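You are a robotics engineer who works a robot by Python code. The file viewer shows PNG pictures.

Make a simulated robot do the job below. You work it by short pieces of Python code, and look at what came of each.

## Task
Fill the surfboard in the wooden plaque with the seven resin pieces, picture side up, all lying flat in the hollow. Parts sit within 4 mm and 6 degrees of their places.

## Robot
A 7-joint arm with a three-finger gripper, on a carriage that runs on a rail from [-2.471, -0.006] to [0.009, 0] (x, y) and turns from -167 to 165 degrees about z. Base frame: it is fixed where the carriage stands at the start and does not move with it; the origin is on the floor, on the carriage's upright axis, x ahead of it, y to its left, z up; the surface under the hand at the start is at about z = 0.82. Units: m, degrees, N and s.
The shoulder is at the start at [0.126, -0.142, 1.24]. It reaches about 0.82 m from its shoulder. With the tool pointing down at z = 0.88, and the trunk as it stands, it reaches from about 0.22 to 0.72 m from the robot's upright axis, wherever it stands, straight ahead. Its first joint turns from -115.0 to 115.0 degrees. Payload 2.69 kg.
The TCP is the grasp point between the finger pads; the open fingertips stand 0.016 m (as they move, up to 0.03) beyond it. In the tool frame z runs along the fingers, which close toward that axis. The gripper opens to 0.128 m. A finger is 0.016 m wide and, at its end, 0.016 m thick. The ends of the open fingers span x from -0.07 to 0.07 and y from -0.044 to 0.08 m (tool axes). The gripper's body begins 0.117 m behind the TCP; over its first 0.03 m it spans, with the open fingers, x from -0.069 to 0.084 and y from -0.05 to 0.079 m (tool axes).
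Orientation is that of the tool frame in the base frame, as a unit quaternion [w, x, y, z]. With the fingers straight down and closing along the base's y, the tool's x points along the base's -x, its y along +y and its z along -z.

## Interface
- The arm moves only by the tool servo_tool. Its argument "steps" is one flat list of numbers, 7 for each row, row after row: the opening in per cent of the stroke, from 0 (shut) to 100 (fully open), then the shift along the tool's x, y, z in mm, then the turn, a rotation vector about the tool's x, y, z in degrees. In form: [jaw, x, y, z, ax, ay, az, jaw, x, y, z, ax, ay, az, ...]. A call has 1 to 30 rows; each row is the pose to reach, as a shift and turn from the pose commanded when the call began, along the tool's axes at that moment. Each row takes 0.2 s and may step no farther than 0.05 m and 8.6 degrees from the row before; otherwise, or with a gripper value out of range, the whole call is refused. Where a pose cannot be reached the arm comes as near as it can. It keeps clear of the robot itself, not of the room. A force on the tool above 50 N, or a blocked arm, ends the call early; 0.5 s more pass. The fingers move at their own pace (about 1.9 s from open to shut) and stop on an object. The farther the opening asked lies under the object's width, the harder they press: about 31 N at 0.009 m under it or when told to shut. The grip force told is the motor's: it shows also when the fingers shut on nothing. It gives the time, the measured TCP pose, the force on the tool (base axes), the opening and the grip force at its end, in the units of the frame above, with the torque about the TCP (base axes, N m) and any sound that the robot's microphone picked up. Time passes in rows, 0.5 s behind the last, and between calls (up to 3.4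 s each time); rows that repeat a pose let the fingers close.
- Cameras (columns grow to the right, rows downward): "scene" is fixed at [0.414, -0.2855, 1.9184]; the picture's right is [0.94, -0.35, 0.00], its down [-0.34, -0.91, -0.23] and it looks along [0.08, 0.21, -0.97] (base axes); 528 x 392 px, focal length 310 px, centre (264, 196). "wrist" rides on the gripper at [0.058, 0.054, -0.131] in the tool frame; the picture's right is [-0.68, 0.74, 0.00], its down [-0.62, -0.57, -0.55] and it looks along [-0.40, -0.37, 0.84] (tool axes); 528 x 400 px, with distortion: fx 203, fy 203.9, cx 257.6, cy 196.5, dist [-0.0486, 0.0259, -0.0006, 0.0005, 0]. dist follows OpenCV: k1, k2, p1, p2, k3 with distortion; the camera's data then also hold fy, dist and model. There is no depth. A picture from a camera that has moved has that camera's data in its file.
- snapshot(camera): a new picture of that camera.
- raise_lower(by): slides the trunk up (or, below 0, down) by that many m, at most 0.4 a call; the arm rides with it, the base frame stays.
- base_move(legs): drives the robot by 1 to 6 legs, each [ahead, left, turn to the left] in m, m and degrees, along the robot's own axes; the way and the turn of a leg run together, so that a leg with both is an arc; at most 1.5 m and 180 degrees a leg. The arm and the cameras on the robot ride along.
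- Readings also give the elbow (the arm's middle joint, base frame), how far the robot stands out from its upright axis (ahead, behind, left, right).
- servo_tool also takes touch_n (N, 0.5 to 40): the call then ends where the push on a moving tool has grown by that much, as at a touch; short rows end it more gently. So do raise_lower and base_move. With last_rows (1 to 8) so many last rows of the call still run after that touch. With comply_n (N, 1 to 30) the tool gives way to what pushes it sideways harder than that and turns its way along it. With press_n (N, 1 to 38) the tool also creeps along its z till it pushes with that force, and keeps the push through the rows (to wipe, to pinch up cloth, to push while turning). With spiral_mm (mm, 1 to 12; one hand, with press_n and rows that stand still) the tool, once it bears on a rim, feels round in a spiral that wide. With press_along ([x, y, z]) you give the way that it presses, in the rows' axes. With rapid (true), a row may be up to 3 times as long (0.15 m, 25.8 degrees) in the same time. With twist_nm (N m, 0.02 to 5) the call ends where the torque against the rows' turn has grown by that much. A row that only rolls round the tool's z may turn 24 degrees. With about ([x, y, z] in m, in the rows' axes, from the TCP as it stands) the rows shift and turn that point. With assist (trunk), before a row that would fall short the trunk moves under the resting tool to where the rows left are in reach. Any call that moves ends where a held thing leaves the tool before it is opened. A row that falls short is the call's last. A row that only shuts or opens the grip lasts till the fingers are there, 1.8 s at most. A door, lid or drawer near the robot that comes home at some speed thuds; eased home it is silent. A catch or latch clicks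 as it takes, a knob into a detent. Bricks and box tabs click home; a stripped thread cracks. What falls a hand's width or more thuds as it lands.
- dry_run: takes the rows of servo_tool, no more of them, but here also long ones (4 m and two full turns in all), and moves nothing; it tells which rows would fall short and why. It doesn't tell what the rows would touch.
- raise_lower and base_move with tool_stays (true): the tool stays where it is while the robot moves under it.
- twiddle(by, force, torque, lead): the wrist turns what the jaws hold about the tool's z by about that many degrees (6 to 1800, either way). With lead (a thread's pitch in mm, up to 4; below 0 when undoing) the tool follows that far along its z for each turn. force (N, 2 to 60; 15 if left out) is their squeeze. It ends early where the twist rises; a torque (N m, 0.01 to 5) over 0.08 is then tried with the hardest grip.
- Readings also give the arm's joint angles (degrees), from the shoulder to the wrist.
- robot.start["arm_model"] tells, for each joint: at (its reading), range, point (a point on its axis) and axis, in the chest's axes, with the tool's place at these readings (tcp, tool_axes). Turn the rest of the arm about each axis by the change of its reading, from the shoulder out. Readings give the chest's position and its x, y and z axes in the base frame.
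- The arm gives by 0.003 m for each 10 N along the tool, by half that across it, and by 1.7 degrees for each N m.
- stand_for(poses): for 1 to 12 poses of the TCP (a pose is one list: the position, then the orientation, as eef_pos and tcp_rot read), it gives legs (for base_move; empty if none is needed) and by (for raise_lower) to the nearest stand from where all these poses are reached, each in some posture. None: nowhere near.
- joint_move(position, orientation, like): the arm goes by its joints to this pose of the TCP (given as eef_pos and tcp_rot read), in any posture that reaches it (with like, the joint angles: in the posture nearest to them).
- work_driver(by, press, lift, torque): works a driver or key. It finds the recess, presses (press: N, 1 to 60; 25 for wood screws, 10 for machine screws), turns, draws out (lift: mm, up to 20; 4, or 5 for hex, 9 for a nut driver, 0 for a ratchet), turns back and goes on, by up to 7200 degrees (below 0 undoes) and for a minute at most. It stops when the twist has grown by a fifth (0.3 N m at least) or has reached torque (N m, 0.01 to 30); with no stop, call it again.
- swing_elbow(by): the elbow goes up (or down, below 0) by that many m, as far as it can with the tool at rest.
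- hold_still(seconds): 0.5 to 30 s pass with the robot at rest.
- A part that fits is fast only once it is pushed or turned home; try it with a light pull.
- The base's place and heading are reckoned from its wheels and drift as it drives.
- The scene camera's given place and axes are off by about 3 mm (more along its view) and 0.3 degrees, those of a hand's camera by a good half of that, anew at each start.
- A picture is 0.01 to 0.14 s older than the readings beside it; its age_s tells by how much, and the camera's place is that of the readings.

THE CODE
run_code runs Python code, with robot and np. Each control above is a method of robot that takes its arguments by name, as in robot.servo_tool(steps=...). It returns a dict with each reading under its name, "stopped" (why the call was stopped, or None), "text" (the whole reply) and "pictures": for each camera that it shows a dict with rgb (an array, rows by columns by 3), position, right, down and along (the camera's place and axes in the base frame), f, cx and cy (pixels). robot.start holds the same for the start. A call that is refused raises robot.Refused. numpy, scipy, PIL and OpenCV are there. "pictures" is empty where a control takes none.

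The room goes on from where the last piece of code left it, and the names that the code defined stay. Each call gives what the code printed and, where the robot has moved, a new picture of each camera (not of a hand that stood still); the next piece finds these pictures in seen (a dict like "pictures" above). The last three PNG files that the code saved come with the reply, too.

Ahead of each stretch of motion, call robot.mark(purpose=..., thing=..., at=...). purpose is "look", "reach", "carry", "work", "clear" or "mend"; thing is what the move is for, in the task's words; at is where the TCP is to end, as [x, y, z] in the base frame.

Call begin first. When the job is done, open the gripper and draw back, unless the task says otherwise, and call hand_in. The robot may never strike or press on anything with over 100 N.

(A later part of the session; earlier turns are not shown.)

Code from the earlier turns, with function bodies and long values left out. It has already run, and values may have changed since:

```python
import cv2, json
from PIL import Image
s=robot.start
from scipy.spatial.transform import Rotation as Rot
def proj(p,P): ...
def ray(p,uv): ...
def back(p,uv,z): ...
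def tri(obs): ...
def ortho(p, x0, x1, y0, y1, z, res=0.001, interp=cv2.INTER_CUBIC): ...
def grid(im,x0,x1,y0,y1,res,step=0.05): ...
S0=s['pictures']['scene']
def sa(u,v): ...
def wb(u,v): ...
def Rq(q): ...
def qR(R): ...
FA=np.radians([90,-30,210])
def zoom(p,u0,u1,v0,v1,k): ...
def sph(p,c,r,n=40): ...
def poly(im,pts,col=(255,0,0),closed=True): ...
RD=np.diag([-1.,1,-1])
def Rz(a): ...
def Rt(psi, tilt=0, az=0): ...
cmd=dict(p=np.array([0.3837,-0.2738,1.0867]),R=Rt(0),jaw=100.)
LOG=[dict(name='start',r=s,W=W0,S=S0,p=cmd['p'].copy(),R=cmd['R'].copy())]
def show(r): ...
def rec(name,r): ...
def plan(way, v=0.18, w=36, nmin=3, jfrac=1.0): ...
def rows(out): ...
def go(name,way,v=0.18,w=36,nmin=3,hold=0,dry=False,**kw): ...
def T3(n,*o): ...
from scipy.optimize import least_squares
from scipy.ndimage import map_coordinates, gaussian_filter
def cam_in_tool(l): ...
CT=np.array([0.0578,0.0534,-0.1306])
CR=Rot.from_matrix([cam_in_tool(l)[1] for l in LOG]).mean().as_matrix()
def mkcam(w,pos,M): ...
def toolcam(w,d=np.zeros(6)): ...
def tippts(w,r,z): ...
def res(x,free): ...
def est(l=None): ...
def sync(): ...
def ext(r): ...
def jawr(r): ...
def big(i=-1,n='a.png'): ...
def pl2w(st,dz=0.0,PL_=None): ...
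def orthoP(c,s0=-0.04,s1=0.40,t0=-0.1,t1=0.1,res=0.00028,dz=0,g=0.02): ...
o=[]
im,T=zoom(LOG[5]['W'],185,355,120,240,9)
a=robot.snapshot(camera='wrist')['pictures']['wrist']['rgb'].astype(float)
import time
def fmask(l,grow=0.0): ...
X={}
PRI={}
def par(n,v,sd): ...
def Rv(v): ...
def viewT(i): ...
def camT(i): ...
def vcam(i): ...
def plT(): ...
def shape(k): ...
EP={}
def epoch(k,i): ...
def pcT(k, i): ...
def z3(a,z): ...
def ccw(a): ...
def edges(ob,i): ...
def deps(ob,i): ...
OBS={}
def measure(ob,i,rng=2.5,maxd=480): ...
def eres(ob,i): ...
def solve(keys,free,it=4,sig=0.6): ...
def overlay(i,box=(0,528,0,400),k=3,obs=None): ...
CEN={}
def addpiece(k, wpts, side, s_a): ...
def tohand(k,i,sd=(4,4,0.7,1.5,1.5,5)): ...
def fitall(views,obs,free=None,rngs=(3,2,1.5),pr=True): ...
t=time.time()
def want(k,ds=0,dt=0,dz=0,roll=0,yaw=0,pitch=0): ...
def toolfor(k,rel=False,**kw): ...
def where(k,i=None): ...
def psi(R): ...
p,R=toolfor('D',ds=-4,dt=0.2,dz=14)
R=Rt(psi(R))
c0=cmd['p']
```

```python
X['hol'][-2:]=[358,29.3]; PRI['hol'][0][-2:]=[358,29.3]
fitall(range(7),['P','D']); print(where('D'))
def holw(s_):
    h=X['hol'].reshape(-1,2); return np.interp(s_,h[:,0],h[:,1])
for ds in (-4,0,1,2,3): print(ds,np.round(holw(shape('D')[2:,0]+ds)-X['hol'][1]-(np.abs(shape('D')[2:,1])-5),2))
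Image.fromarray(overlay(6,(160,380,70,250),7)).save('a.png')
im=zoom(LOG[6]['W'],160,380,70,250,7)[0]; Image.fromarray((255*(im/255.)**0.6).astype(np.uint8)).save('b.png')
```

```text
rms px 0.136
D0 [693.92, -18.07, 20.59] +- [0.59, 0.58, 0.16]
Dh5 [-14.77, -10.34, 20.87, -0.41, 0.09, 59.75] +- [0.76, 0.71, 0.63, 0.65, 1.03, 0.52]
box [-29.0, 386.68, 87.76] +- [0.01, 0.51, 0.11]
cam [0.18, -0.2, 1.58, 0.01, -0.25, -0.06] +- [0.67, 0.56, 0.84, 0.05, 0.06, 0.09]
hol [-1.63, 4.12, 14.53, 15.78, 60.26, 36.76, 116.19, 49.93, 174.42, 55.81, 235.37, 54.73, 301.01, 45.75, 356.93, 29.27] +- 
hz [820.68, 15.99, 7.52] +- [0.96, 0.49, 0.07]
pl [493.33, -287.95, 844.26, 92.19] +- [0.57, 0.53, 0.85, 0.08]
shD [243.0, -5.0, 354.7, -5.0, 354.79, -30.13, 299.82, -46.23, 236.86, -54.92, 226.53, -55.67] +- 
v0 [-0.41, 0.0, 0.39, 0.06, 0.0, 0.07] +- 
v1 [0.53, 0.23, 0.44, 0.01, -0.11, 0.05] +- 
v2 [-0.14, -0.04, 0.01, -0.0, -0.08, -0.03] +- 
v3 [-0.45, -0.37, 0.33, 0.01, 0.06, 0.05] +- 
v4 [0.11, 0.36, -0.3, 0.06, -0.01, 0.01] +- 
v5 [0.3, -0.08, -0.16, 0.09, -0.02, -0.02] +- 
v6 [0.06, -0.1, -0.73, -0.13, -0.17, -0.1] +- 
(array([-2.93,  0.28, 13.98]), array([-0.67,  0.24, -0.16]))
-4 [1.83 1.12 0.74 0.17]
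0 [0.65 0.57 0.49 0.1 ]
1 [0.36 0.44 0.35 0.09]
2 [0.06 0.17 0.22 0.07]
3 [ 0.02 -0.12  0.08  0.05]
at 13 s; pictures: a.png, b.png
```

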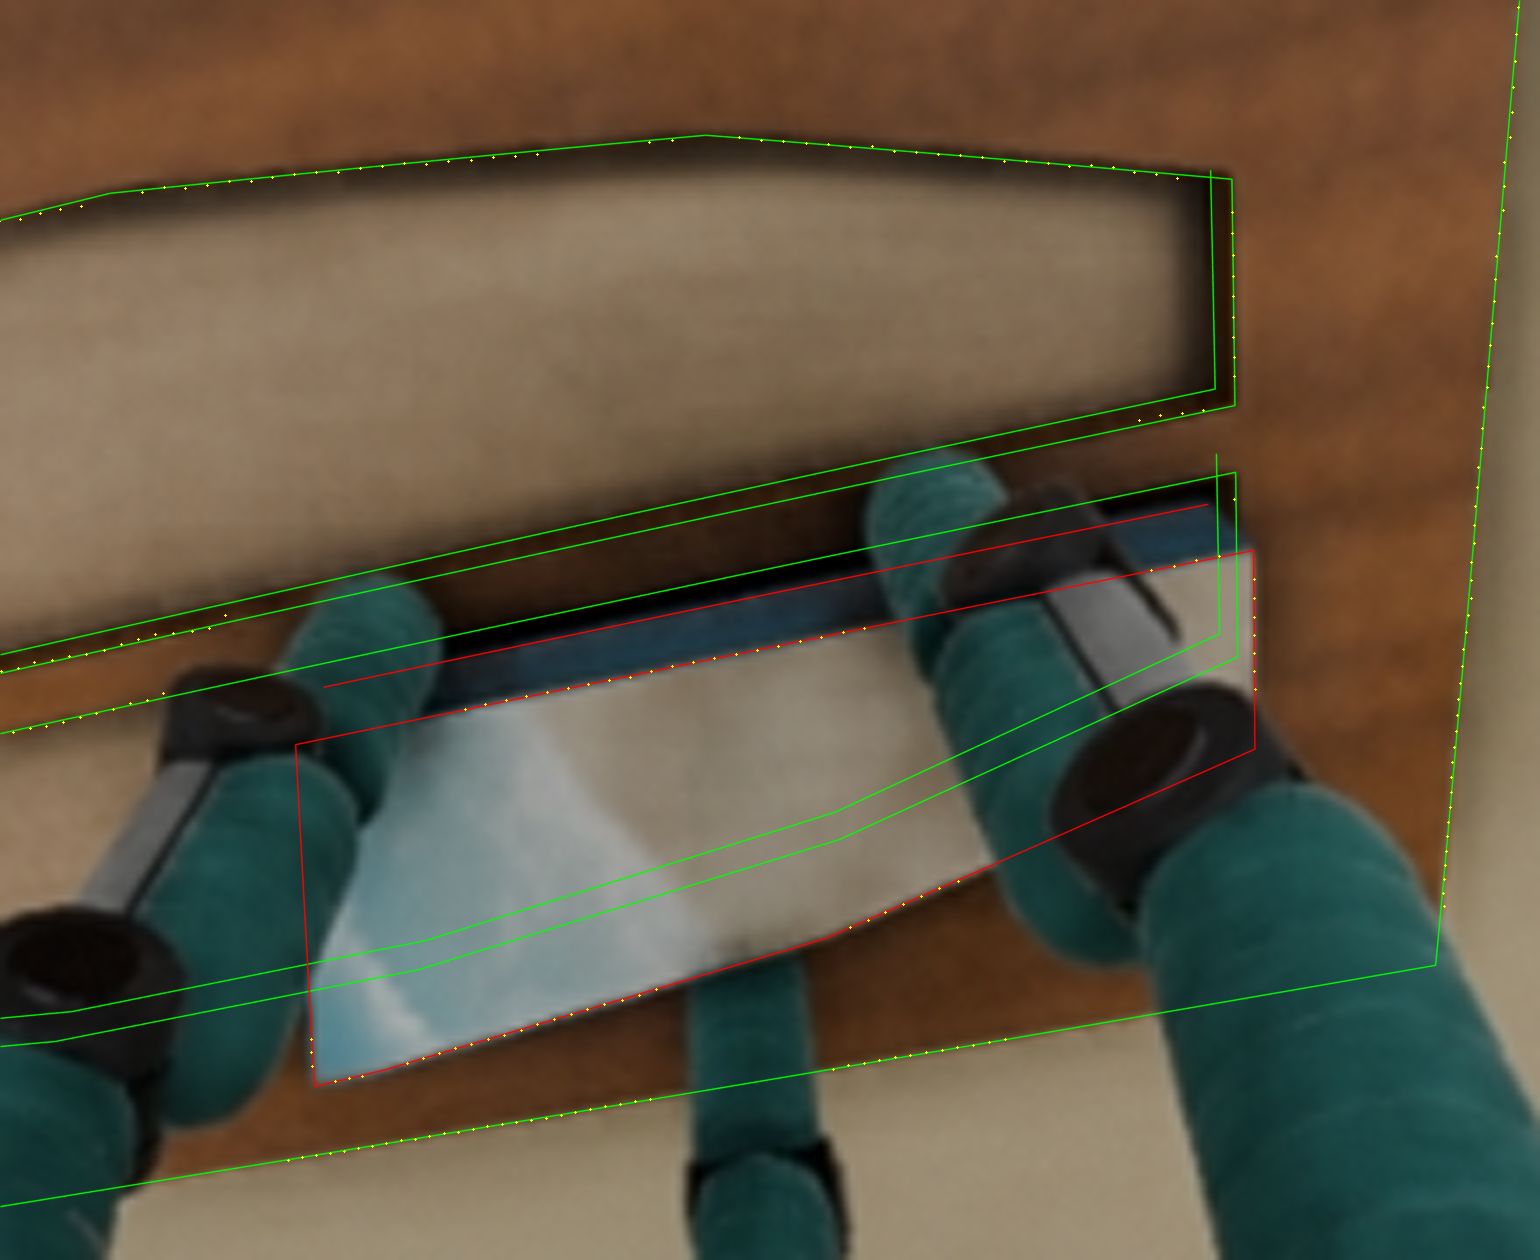

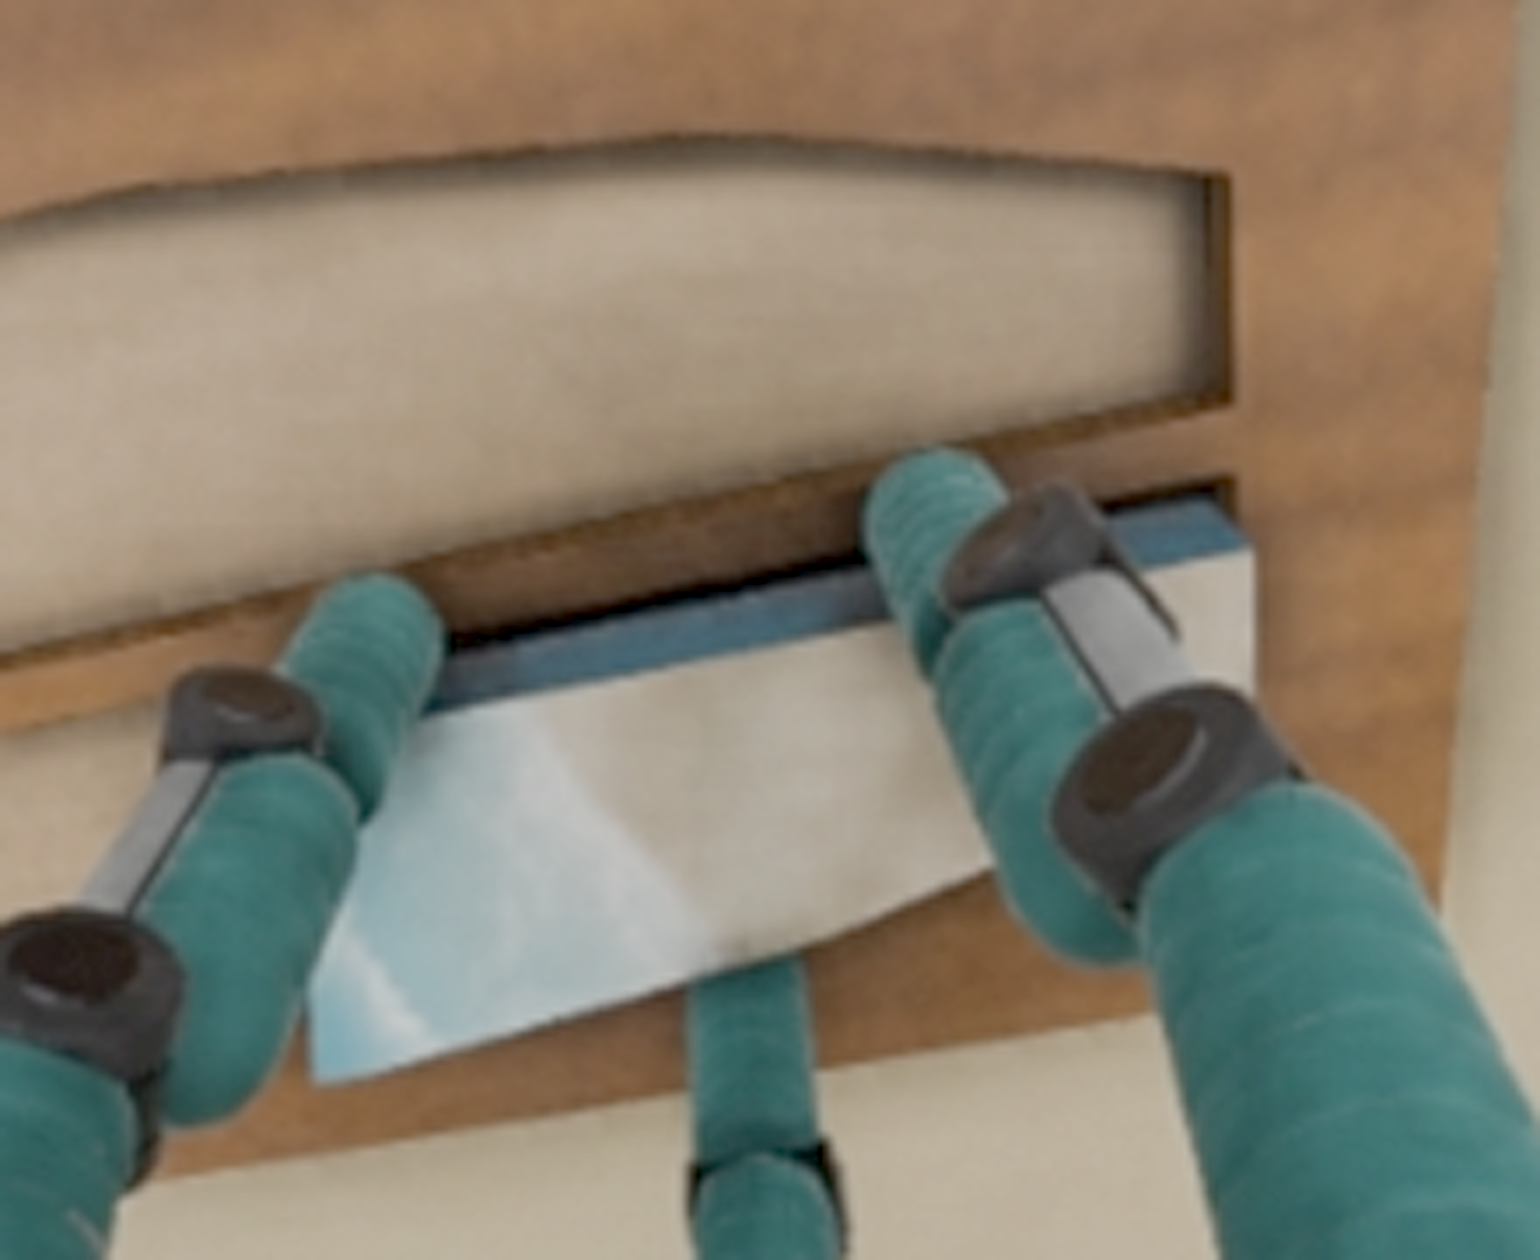

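```python
AM=s['arm_model']
def fk(q,chest):
    p=np.array(AM['tcp']);R=np.array(AM['tool_axes']).T
    for j in range(6,-1,-1):
        D=Rv(np.array(AM['axis'][j])*(q[j]-AM['at'][j])); c=np.array(AM['point'][j]); p=c+D@(p-c); R=D@R
    return p+chest,R
def errs(i):
    l=LOG[i];w=l['W'];R=est(l)[1]
    print(i,l['name'],np.round((np.array(l['r']['eef_pos'])-l['p'])*1e3,1),np.round((w['position']-R@CT-l['p'])*1e3,1),np.round((fk(l['r']['joint angles'],np.array(l['r']['chest position']))[0]-l['p'])*1e3,1),np.round(viewT(i)[0]-l['p']*1e3,1))
for i in range(7): errs(i)
print(LOG[6]['W']['position'],seen['wrist']['position'],robot.snapshot(camera='wrist')['pictures']['wrist']['position'])
print(robot.snapshot(camera='wrist').keys())
```

```text
0 start [0.2 0.3 0.4] [ 1.5 -0.4 -0.8] [ 0.  -0.2 -0. ] [ 0.5 -0.   0.2]
1 low [-0.1 -1.  -0.4] [ 0.  -0.8 -0.3] [ 0.1  0.2 -0.2] [ 0.5 -0.7  0.1]
2 via [ 1.9  1.4 -0.7] [ 1.5  1.1 -1.1] [ 1.6  1.9 -0.8] [ 1.5  1.2 -0.9]
3 D hover [ 2.3  0.2 -2.2] [ 2.3  0.2 -1.8] [ 2.6  0.3 -1.4] [ 1.9 -0.2 -1.7]
4 D down [-2.6  0.1  2.1] [-1.  -0.7  2. ] [-1.8  0.9  1.4] [-1.7  0.1  1.8]
5 D grip [-2.7  0.1  2.2] [-1.  -0.6  2.1] [-1.3  0.6  2.2] [-1.6 -0.3  2. ]
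6 D carry [-0.7  0.9  0.1] [-0.9  2.1  0.9] [ 0.2  1.5 -0.3] [-0.7  1.4 -0.2]
[0.4193 0.0121 1.0191] [0.4193 0.0121 1.0191] [0.4193 0.0121 1.0191]
dict_keys(['stopped', 'text', 'taken', 'pictures'])
at 13 s; pictures: none, as the robot has not moved
```

```python
def want(k,ds=0,dt=0,dz=0,roll=0,yaw=0,pitch=0,piv=None):
    p,Rp=plT(); c=np.r_[CEN[k],0] if piv is None else np.array([CEN[k][0],piv,-16.]) if np.isscalar(piv) else np.r_[piv,-16.]
    R=Rv([0,0,yaw])@Rv([roll,pitch,0])
    return p+Rp@(c+[ds,dt,dz+X['hz'][1]-X['hz'][2]]-R@c),Rp@R
def tf(k,mix=0.5,**kw):
    p,R=toolfor(k,**kw); p2,R2=toolfor(k,rel=True,**kw)
    return p+(p2-p)*mix,Rot.from_matrix([R,R2]).mean(weights=[1-mix+1e-9,mix+1e-9]).as_matrix(),cmd['jaw']
way=[tf('D',ds=-4,dt=-0.6,dz=9.5,roll=-4,piv=-5),tf('D',ds=-4,dt=-0.5,dz=6,roll=-4,piv=-5),tf('D',ds=-4,dt=1.1,dz=5.8,roll=-4,piv=-5),tf('D',ds=-3,dt=1.1,dz=3.5,roll=0,piv=-5),tf('D',ds=1.2,dt=0.8,dz=1.2,piv=-5)]
for w_ in way: print(np.round(w_[0],4))
r=go('D in',way,v=0.009,w=8,touch_n=8)
fitall([7],['P','D'],free=['v7','Dh5']); print(where('D')); errs(7)
Image.fromarray(overlay(7,(160,380,70,250),7)).save('a.png')
im=zoom(LOG[7]['W'],160,380,70,250,7)[0]; Image.fromarray((255*(im/255.)**0.6).astype(np.uint8)).save('b.png')
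```

```text
[ 0.496  -0.0047  0.884 ]
[ 0.4959 -0.0047  0.8805]
[ 0.4943 -0.0048  0.8803]
[ 0.4969 -0.0037  0.8773]
[4.97e-01 5.00e-04 8.75e-01]
{'stopped': None, 'time': 15.6, 'eef_pos': [0.497, -0.0023, 0.8759], 'tcp_rot': [-0.001, -0.28, 0.96, 0.001], 'force': [-1.1, -1.6, 2.9], 'wrist_torque': [-0.05, -0.16, -0.05], 'gripper_width': 0.0616, 'grip_force': 11.6, 'joint angles': [38.0, -54.8, 39.7, 118.5, -5.9, 25.4, -22.6], 'chest position': [-0.0006, 0.0, 1.1603]}
  >> joints allow a turn about the tool's z of: [200.0, -150.0]
view 7 D in err mm [-0.  -2.8  0.9] deg [-0.07 -0.4  -0.01]
rms px 0.17
v7 [-0.49, 1.38, 0.02, -0.02, -0.11, -0.12] +- 
Dh5 [-15.05, -10.34, 21.16, -1.24, 0.21, 59.47] +- [0.36, 0.29, 0.47, 0.49, 0.93, 0.48]
(array([-0.79, -0.11,  1.75]), array([-1.14,  0.18, -0.31]))
7 D in [-0.  -2.8  0.9] [ 1.5 -2.7  0.4] [ 0.6 -1.2  0.4] [ 0.3 -1.4  0.6]
at 16 s; pictures: scene, wrist, a.png, b.png
```

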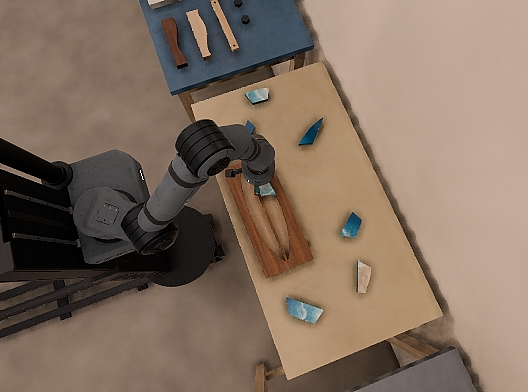

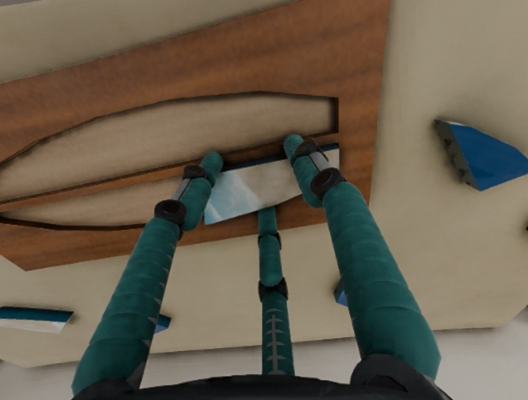

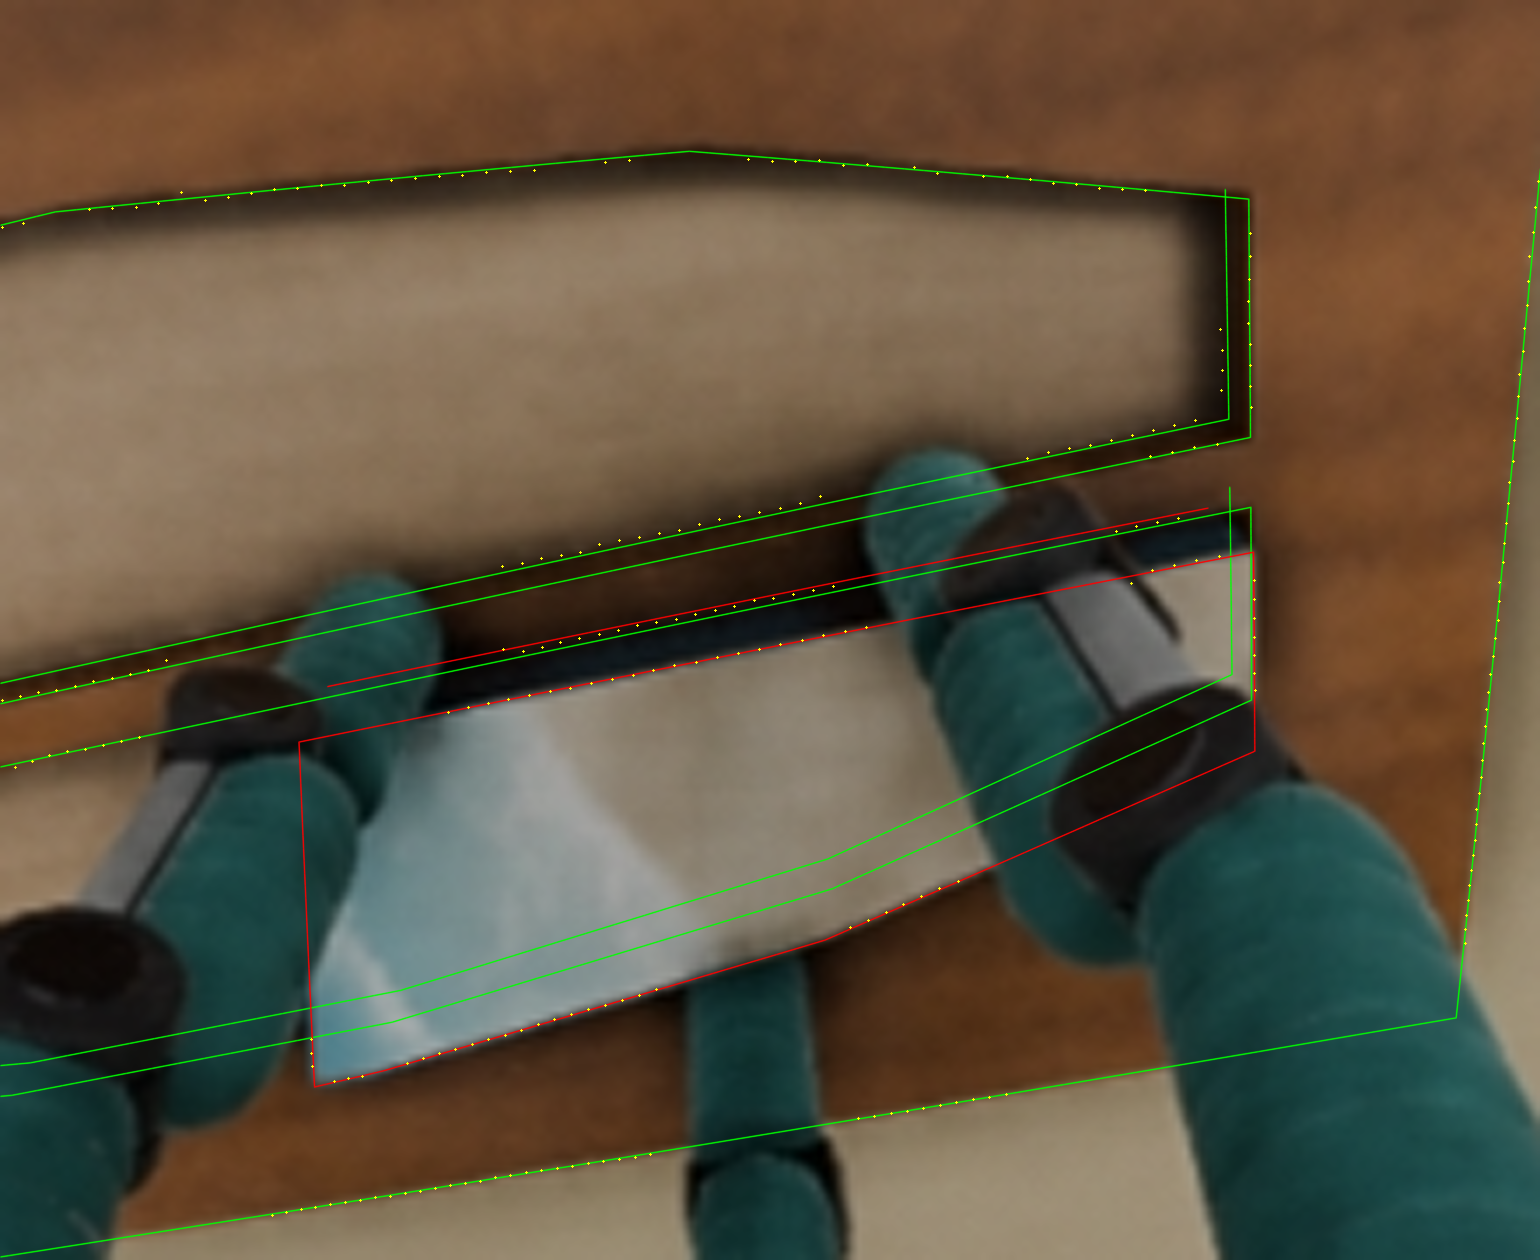

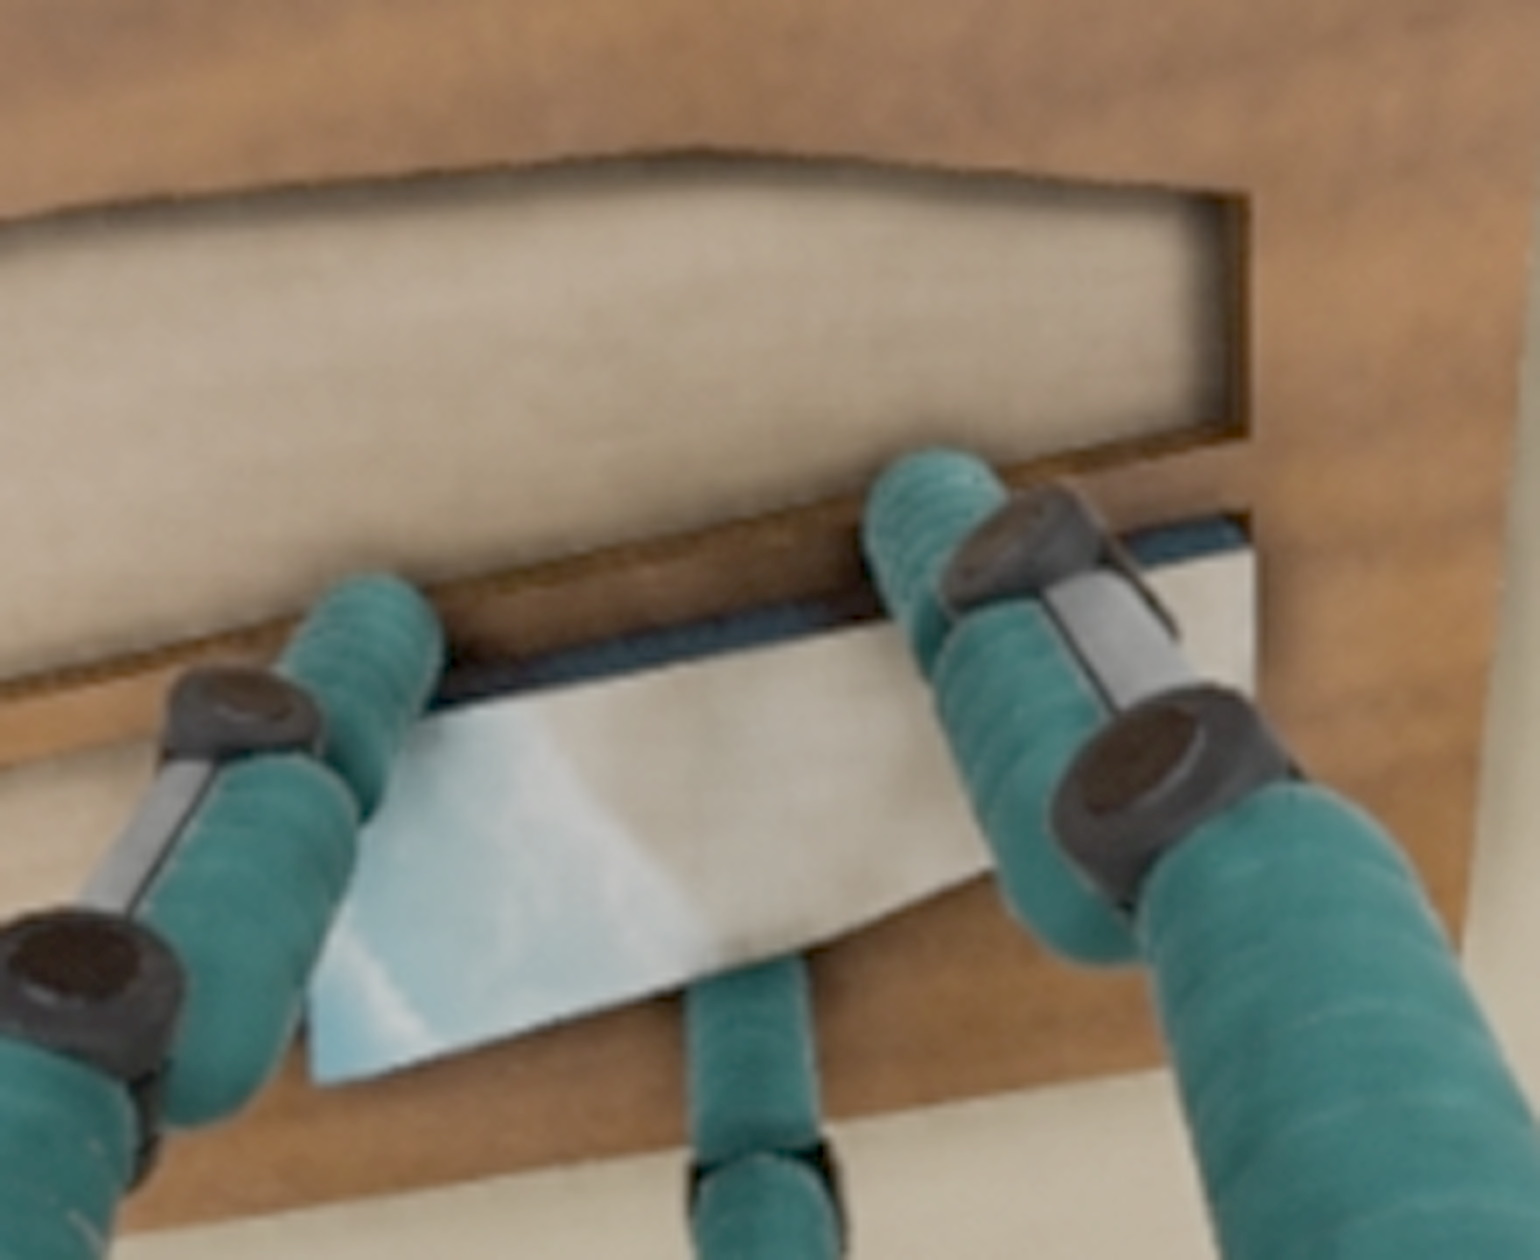

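```python
def ext(r): return 0.0319-(0.069-np.sqrt(0.069**2-(r-0.0288)**2))
import inspect
def fmask(l,grow=0.0):
    if 'fm' in l: return l['fm']
    w=l['W']; c=toolcam(w); r=l['r']['gripper_width']/2+0.00755; zt=ext(r)-0.007
    m=np.zeros(w['rgb'].shape[:2],np.uint8)
    k1=(r+0.0045,zt-0.027,0.008);k2=(r+0.005,zt-0.063,0.0085)
    ch=[((r,zt,0.008),(r,zt-0.03,0.008)),(k1,k1),((r,zt-0.035,0.0085),(r,zt-0.058,0.0085)),(k1[:2]+(0.0065,),k2[:2]+(0.0065,)),(k2,k2),((r+0.002,zt-0.072,0.0085),(0.038,-0.108,0.009))]
    for a in FA:
        for seg in ch:
            pts=np.vstack([sph(c,np.array([q[0]*np.cos(a),q[0]*np.sin(a),q[1]]),q[2]+grow) for q in seg])
            cv2.fillConvexPoly(m,cv2.convexHull(np.round(np.clip(pts,-2000,2000)).astype(np.int32)),1)
    m[368:]=1; m[350:,345:415]=1
    l['fm']=cv2.dilate(m,np.ones((5,5),np.uint8)); return l['fm']
b=(0.46,0.60,0.13,0.28)
Image.fromarray(np.hstack([grid(ortho(c,*b,0.8366,0.0002),*b,0.0002,0.02) for c in (vcam(6),S0)])).save('a.png')
b=(0.67,0.83,0.05,0.18)
Image.fromarray(np.hstack([grid(ortho(c,*b,0.8366,0.0002),*b,0.0002,0.02) for c in (vcam(3),S0)])).save('b.png')
```

```text
at 16 s; pictures: a.png, b.png
```

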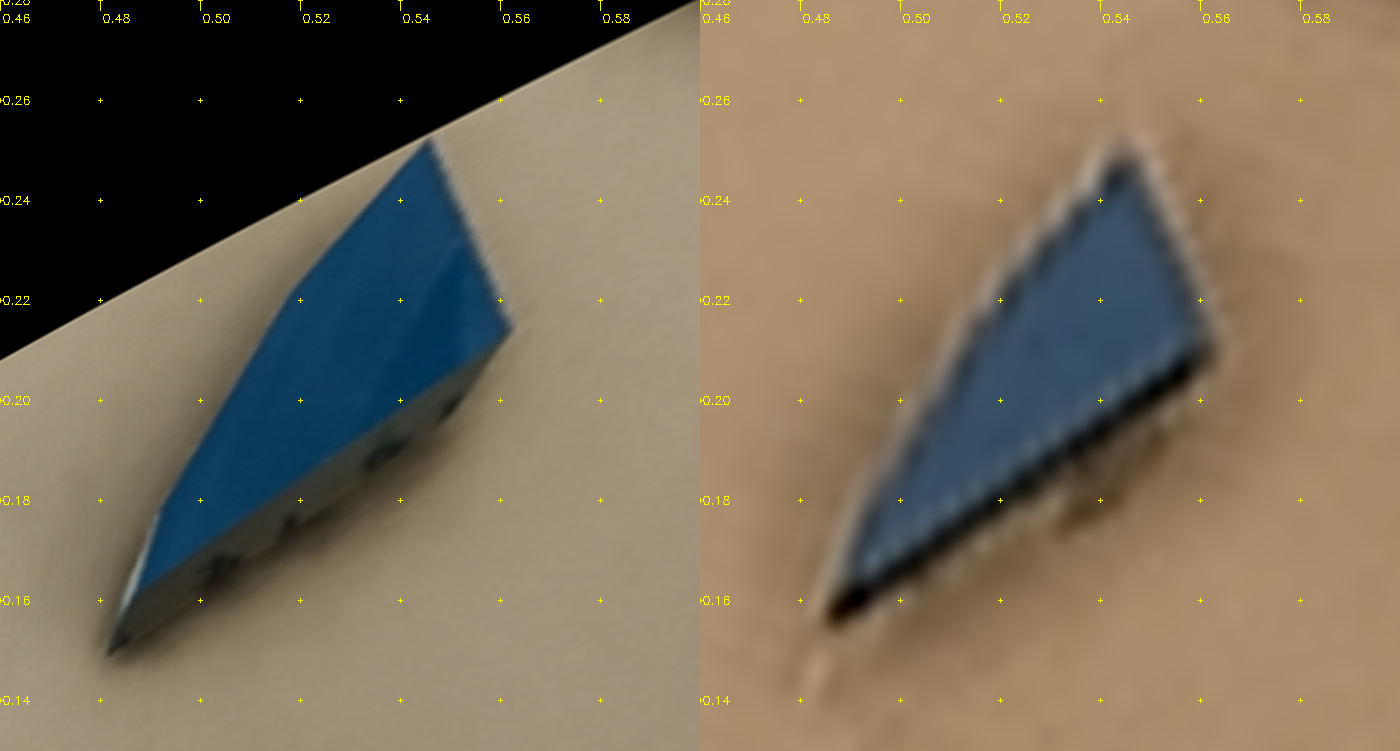

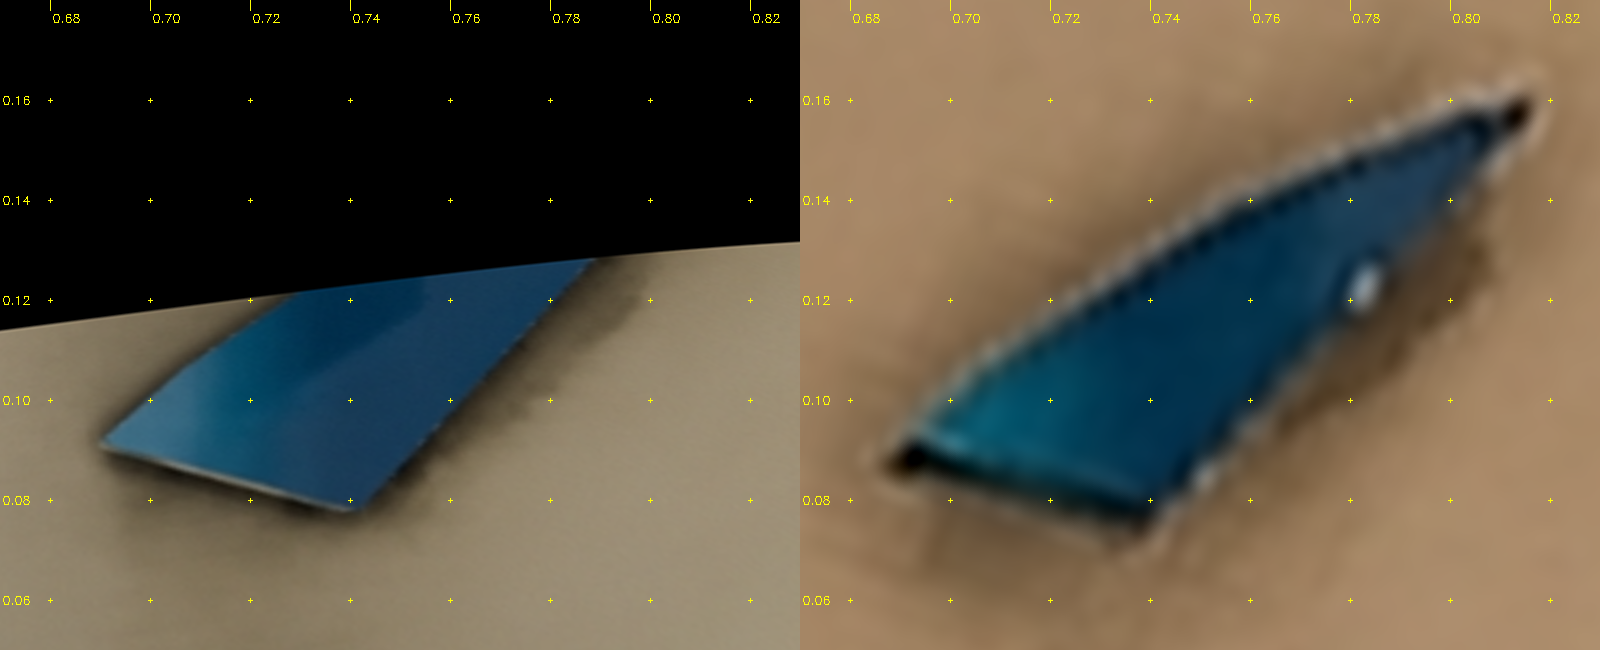

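```python
addpiece('B',[(488,161.5),(562.5,214),(546,252.3),(518.5,221.5),(492.5,178.5)],1,0)
def sdist(h,q):
    A=h;B=np.roll(h,-1,0);d=B-A;f=np.clip(np.sum((q-A)*d,1)/np.sum(d*d,1),0,1);D=np.linalg.norm(q-A-f[:,None]*d,axis=1).min()
    return -D if cv2.pointPolygonTest(h.astype(np.float32),(float(q[0]),float(q[1])),False)>0 else D
def grasp(k,s1,a0,fin,rho=7.2):
    # single finger at length s1, lying in direction ~a0 (deg, piece frame) from the grasp centre
    h=shape(k)
    F=lambda x:x[:2]+x[2]*np.stack([np.cos(np.radians(x[3]+np.array([0,120,240]))),np.sin(np.radians(x[3]+np.array([0,120,240])))],1)
    c0=np.array([s1-35*np.cos(np.radians(a0)),CEN[k][1]-8*np.sin(np.radians(a0))])
    f=least_squares(lambda x:[sdist(h,q)-rho for q in F(x)]+[F(x)[0,0]-s1],[*c0,38,a0]); x=f.x
    p,R=pcT(k,len(LOG)-1); th=np.degrees(np.arctan2(R[1,0],R[0,0])); c=(p+R@[x[0],x[1],0])/1000
    ps=(th+x[3]-[90,210,-30][fin-1]+180)%360-180
    print(k,'fingers',np.round(F(x),1).tolist(),'r',round(x[2],1),'a',round(x[3],1),'xy',np.round(c[:2],4),'psi',round(ps,1),'psi end',round(ps+(92.2-th+180)%360-180,1),'jaw',round(jawr(x[2]/1000),1),f.cost)
    return c[:2],ps,x[2]/1000
xy,ps,rg=grasp('B',52,90,1)
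r=go('D home',[(cmd['p']+[0,0.0013,0.0005],cmd['R'],45)],v=0.004,touch_n=6)
robot.mark(purpose='clear',thing='long tail resin piece',at=[float(v) for v in cmd['p']+[0,0,0.03]])
r=go('D open',[(cmd['p'],cmd['R'],60)],nmin=1)
def toin(k,i,x=(0,0,0,0,0,0),sd=(3,1.5,0.5,0.5,0.5,1.5)):
    n=k+'i%d'%i; par(n,x,sd); EP[k]=[e for e in EP[k] if e[0]<i]+[(i,'in',n)]; return n
n=toin('D',len(LOG)-1,(1,0.3,0,0,0,0))
robot.mark(purpose='reach',thing='short nose resin piece',at=[float(xy[0]),float(xy[1]),0.858])
r=go('B hover',[(cmd['p']+[0,0,0.028],cmd['R'],60),([0.515,0.10,0.915],Rt(ps),60),([*xy,0.89],Rt(ps),60)],v=0.14)
fitall([9],['P','D'],free=['v9',n])
fitall([6,7,8,9,10],['B'],free=['shB','B0'])
Image.fromarray(overlay(10)).save('a.png'); Image.fromarray(overlay(9,(160,380,70,250),5)).save('b.png')
```

```text
B [[0.0, 5.0], [91.1, 5.0], [99.7, 45.8], [59.5, 36.5], [13.5, 16.3]] 35.17227598883688
B fingers [[52.0, 41.1], [27.0, -2.2], [77.0, -2.2]] r 28.8 a 90.0 xy [0.5263 0.1974] psi 35.2 psi end 92.2 jaw 33.3 4.220405842932413e-29
{'stopped': "stopped in row 3: the force on the tool changed by as much as was asked; the commanded pose now lies on the row's line, as far along as the tool got", 'time': 16.8, 'eef_pos': [0.4979, 0.0003, 0.876], 'tcp_rot': [-0.001, -0.282, 0.96, 0.003], 'force': [-0.4, -0.1, 2.2], 'wrist_torque': [0.01, -0.17, 0.0], 'gripper_width': 0.0616, 'grip_force': 11.4, 'joint angles': [37.9, -54.9, 39.7, 118.6, -5.7, 25.3, -22.7], 'chest position': [-0.0005, 0.0003, 1.1602]}
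  >> joints allow a turn about the tool's z of: [200.0, -150.0]
  >> stopped in row 3: the force on the tool changed by as much as was asked; the commanded pose now lies on the row's line, as far along as the tool got
view 8 D home err mm [0. 0. 0.] deg [ 0.15 -0.34  0.21]
{'stopped': None, 'time': 17.7, 'eef_pos': [0.4987, 0.0005, 0.8747], 'tcp_rot': [-0.004, -0.282, 0.959, 0.004], 'force': [-0.2, 0.2, -0.5], 'wrist_torque': [0.03, 0.0, -0.02], 'gripper_width': 0.0773, 'grip_force': 0.2, 'joint angles': [37.9, -54.6, 40.0, 118.2, -5.2, 25.9, -23.8], 'chest position': [-0.0001, 0.0003, 1.1602]}
  >> mean force: [-0.45, 0.3, 0.61]
  >> joints allow a turn about the tool's z of: [200.0, -150.0]
view 9 D open err mm [ 0.8  0.2 -1.3] deg [0.17 0.02 0.24]
{'stopped': None, 'time': 20.1, 'eef_pos': [0.5275, 0.1991, 0.8876], 'tcp_rot': [-0.001, -0.299, 0.954, 0.0], 'force': [-1.6, -0.2, -0.5], 'wrist_torque': [0.01, -0.01, 0.0], 'gripper_width': 0.0773, 'grip_force': 0.1, 'joint angles': [14.1, -51.0, 45.3, 98.8, -10.7, 41.8, -8.9], 'chest position': [-0.0001, 0.0004, 1.1602]}
  >> joints allow a turn about the tool's z of: [180.0, -160.0]
view 10 B hover err mm [ 1.2  1.7 -2.4] deg [-0.03  0.11 -0.37]
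rms px 0.164
v9 [-1.21, -0.17, -0.07, -0.11, -0.1, -0.07] +- 
Di9 [0.35, 0.45, 0.85, -0.86, 0.14, -0.09] +- [0.32, 0.26, 0.4, 0.39, 0.45, 0.3]
rms px 0.418
shB [-0.0, 5.0, 93.47, 5.0, 101.45, 45.85, 62.94, 37.26, 12.61, 14.18] +- 
B0 [518.56, 203.23, 34.56] +- [0.39, 0.27, 0.11]
at 20 s; pictures: scene, wrist, a.png, b.png
```

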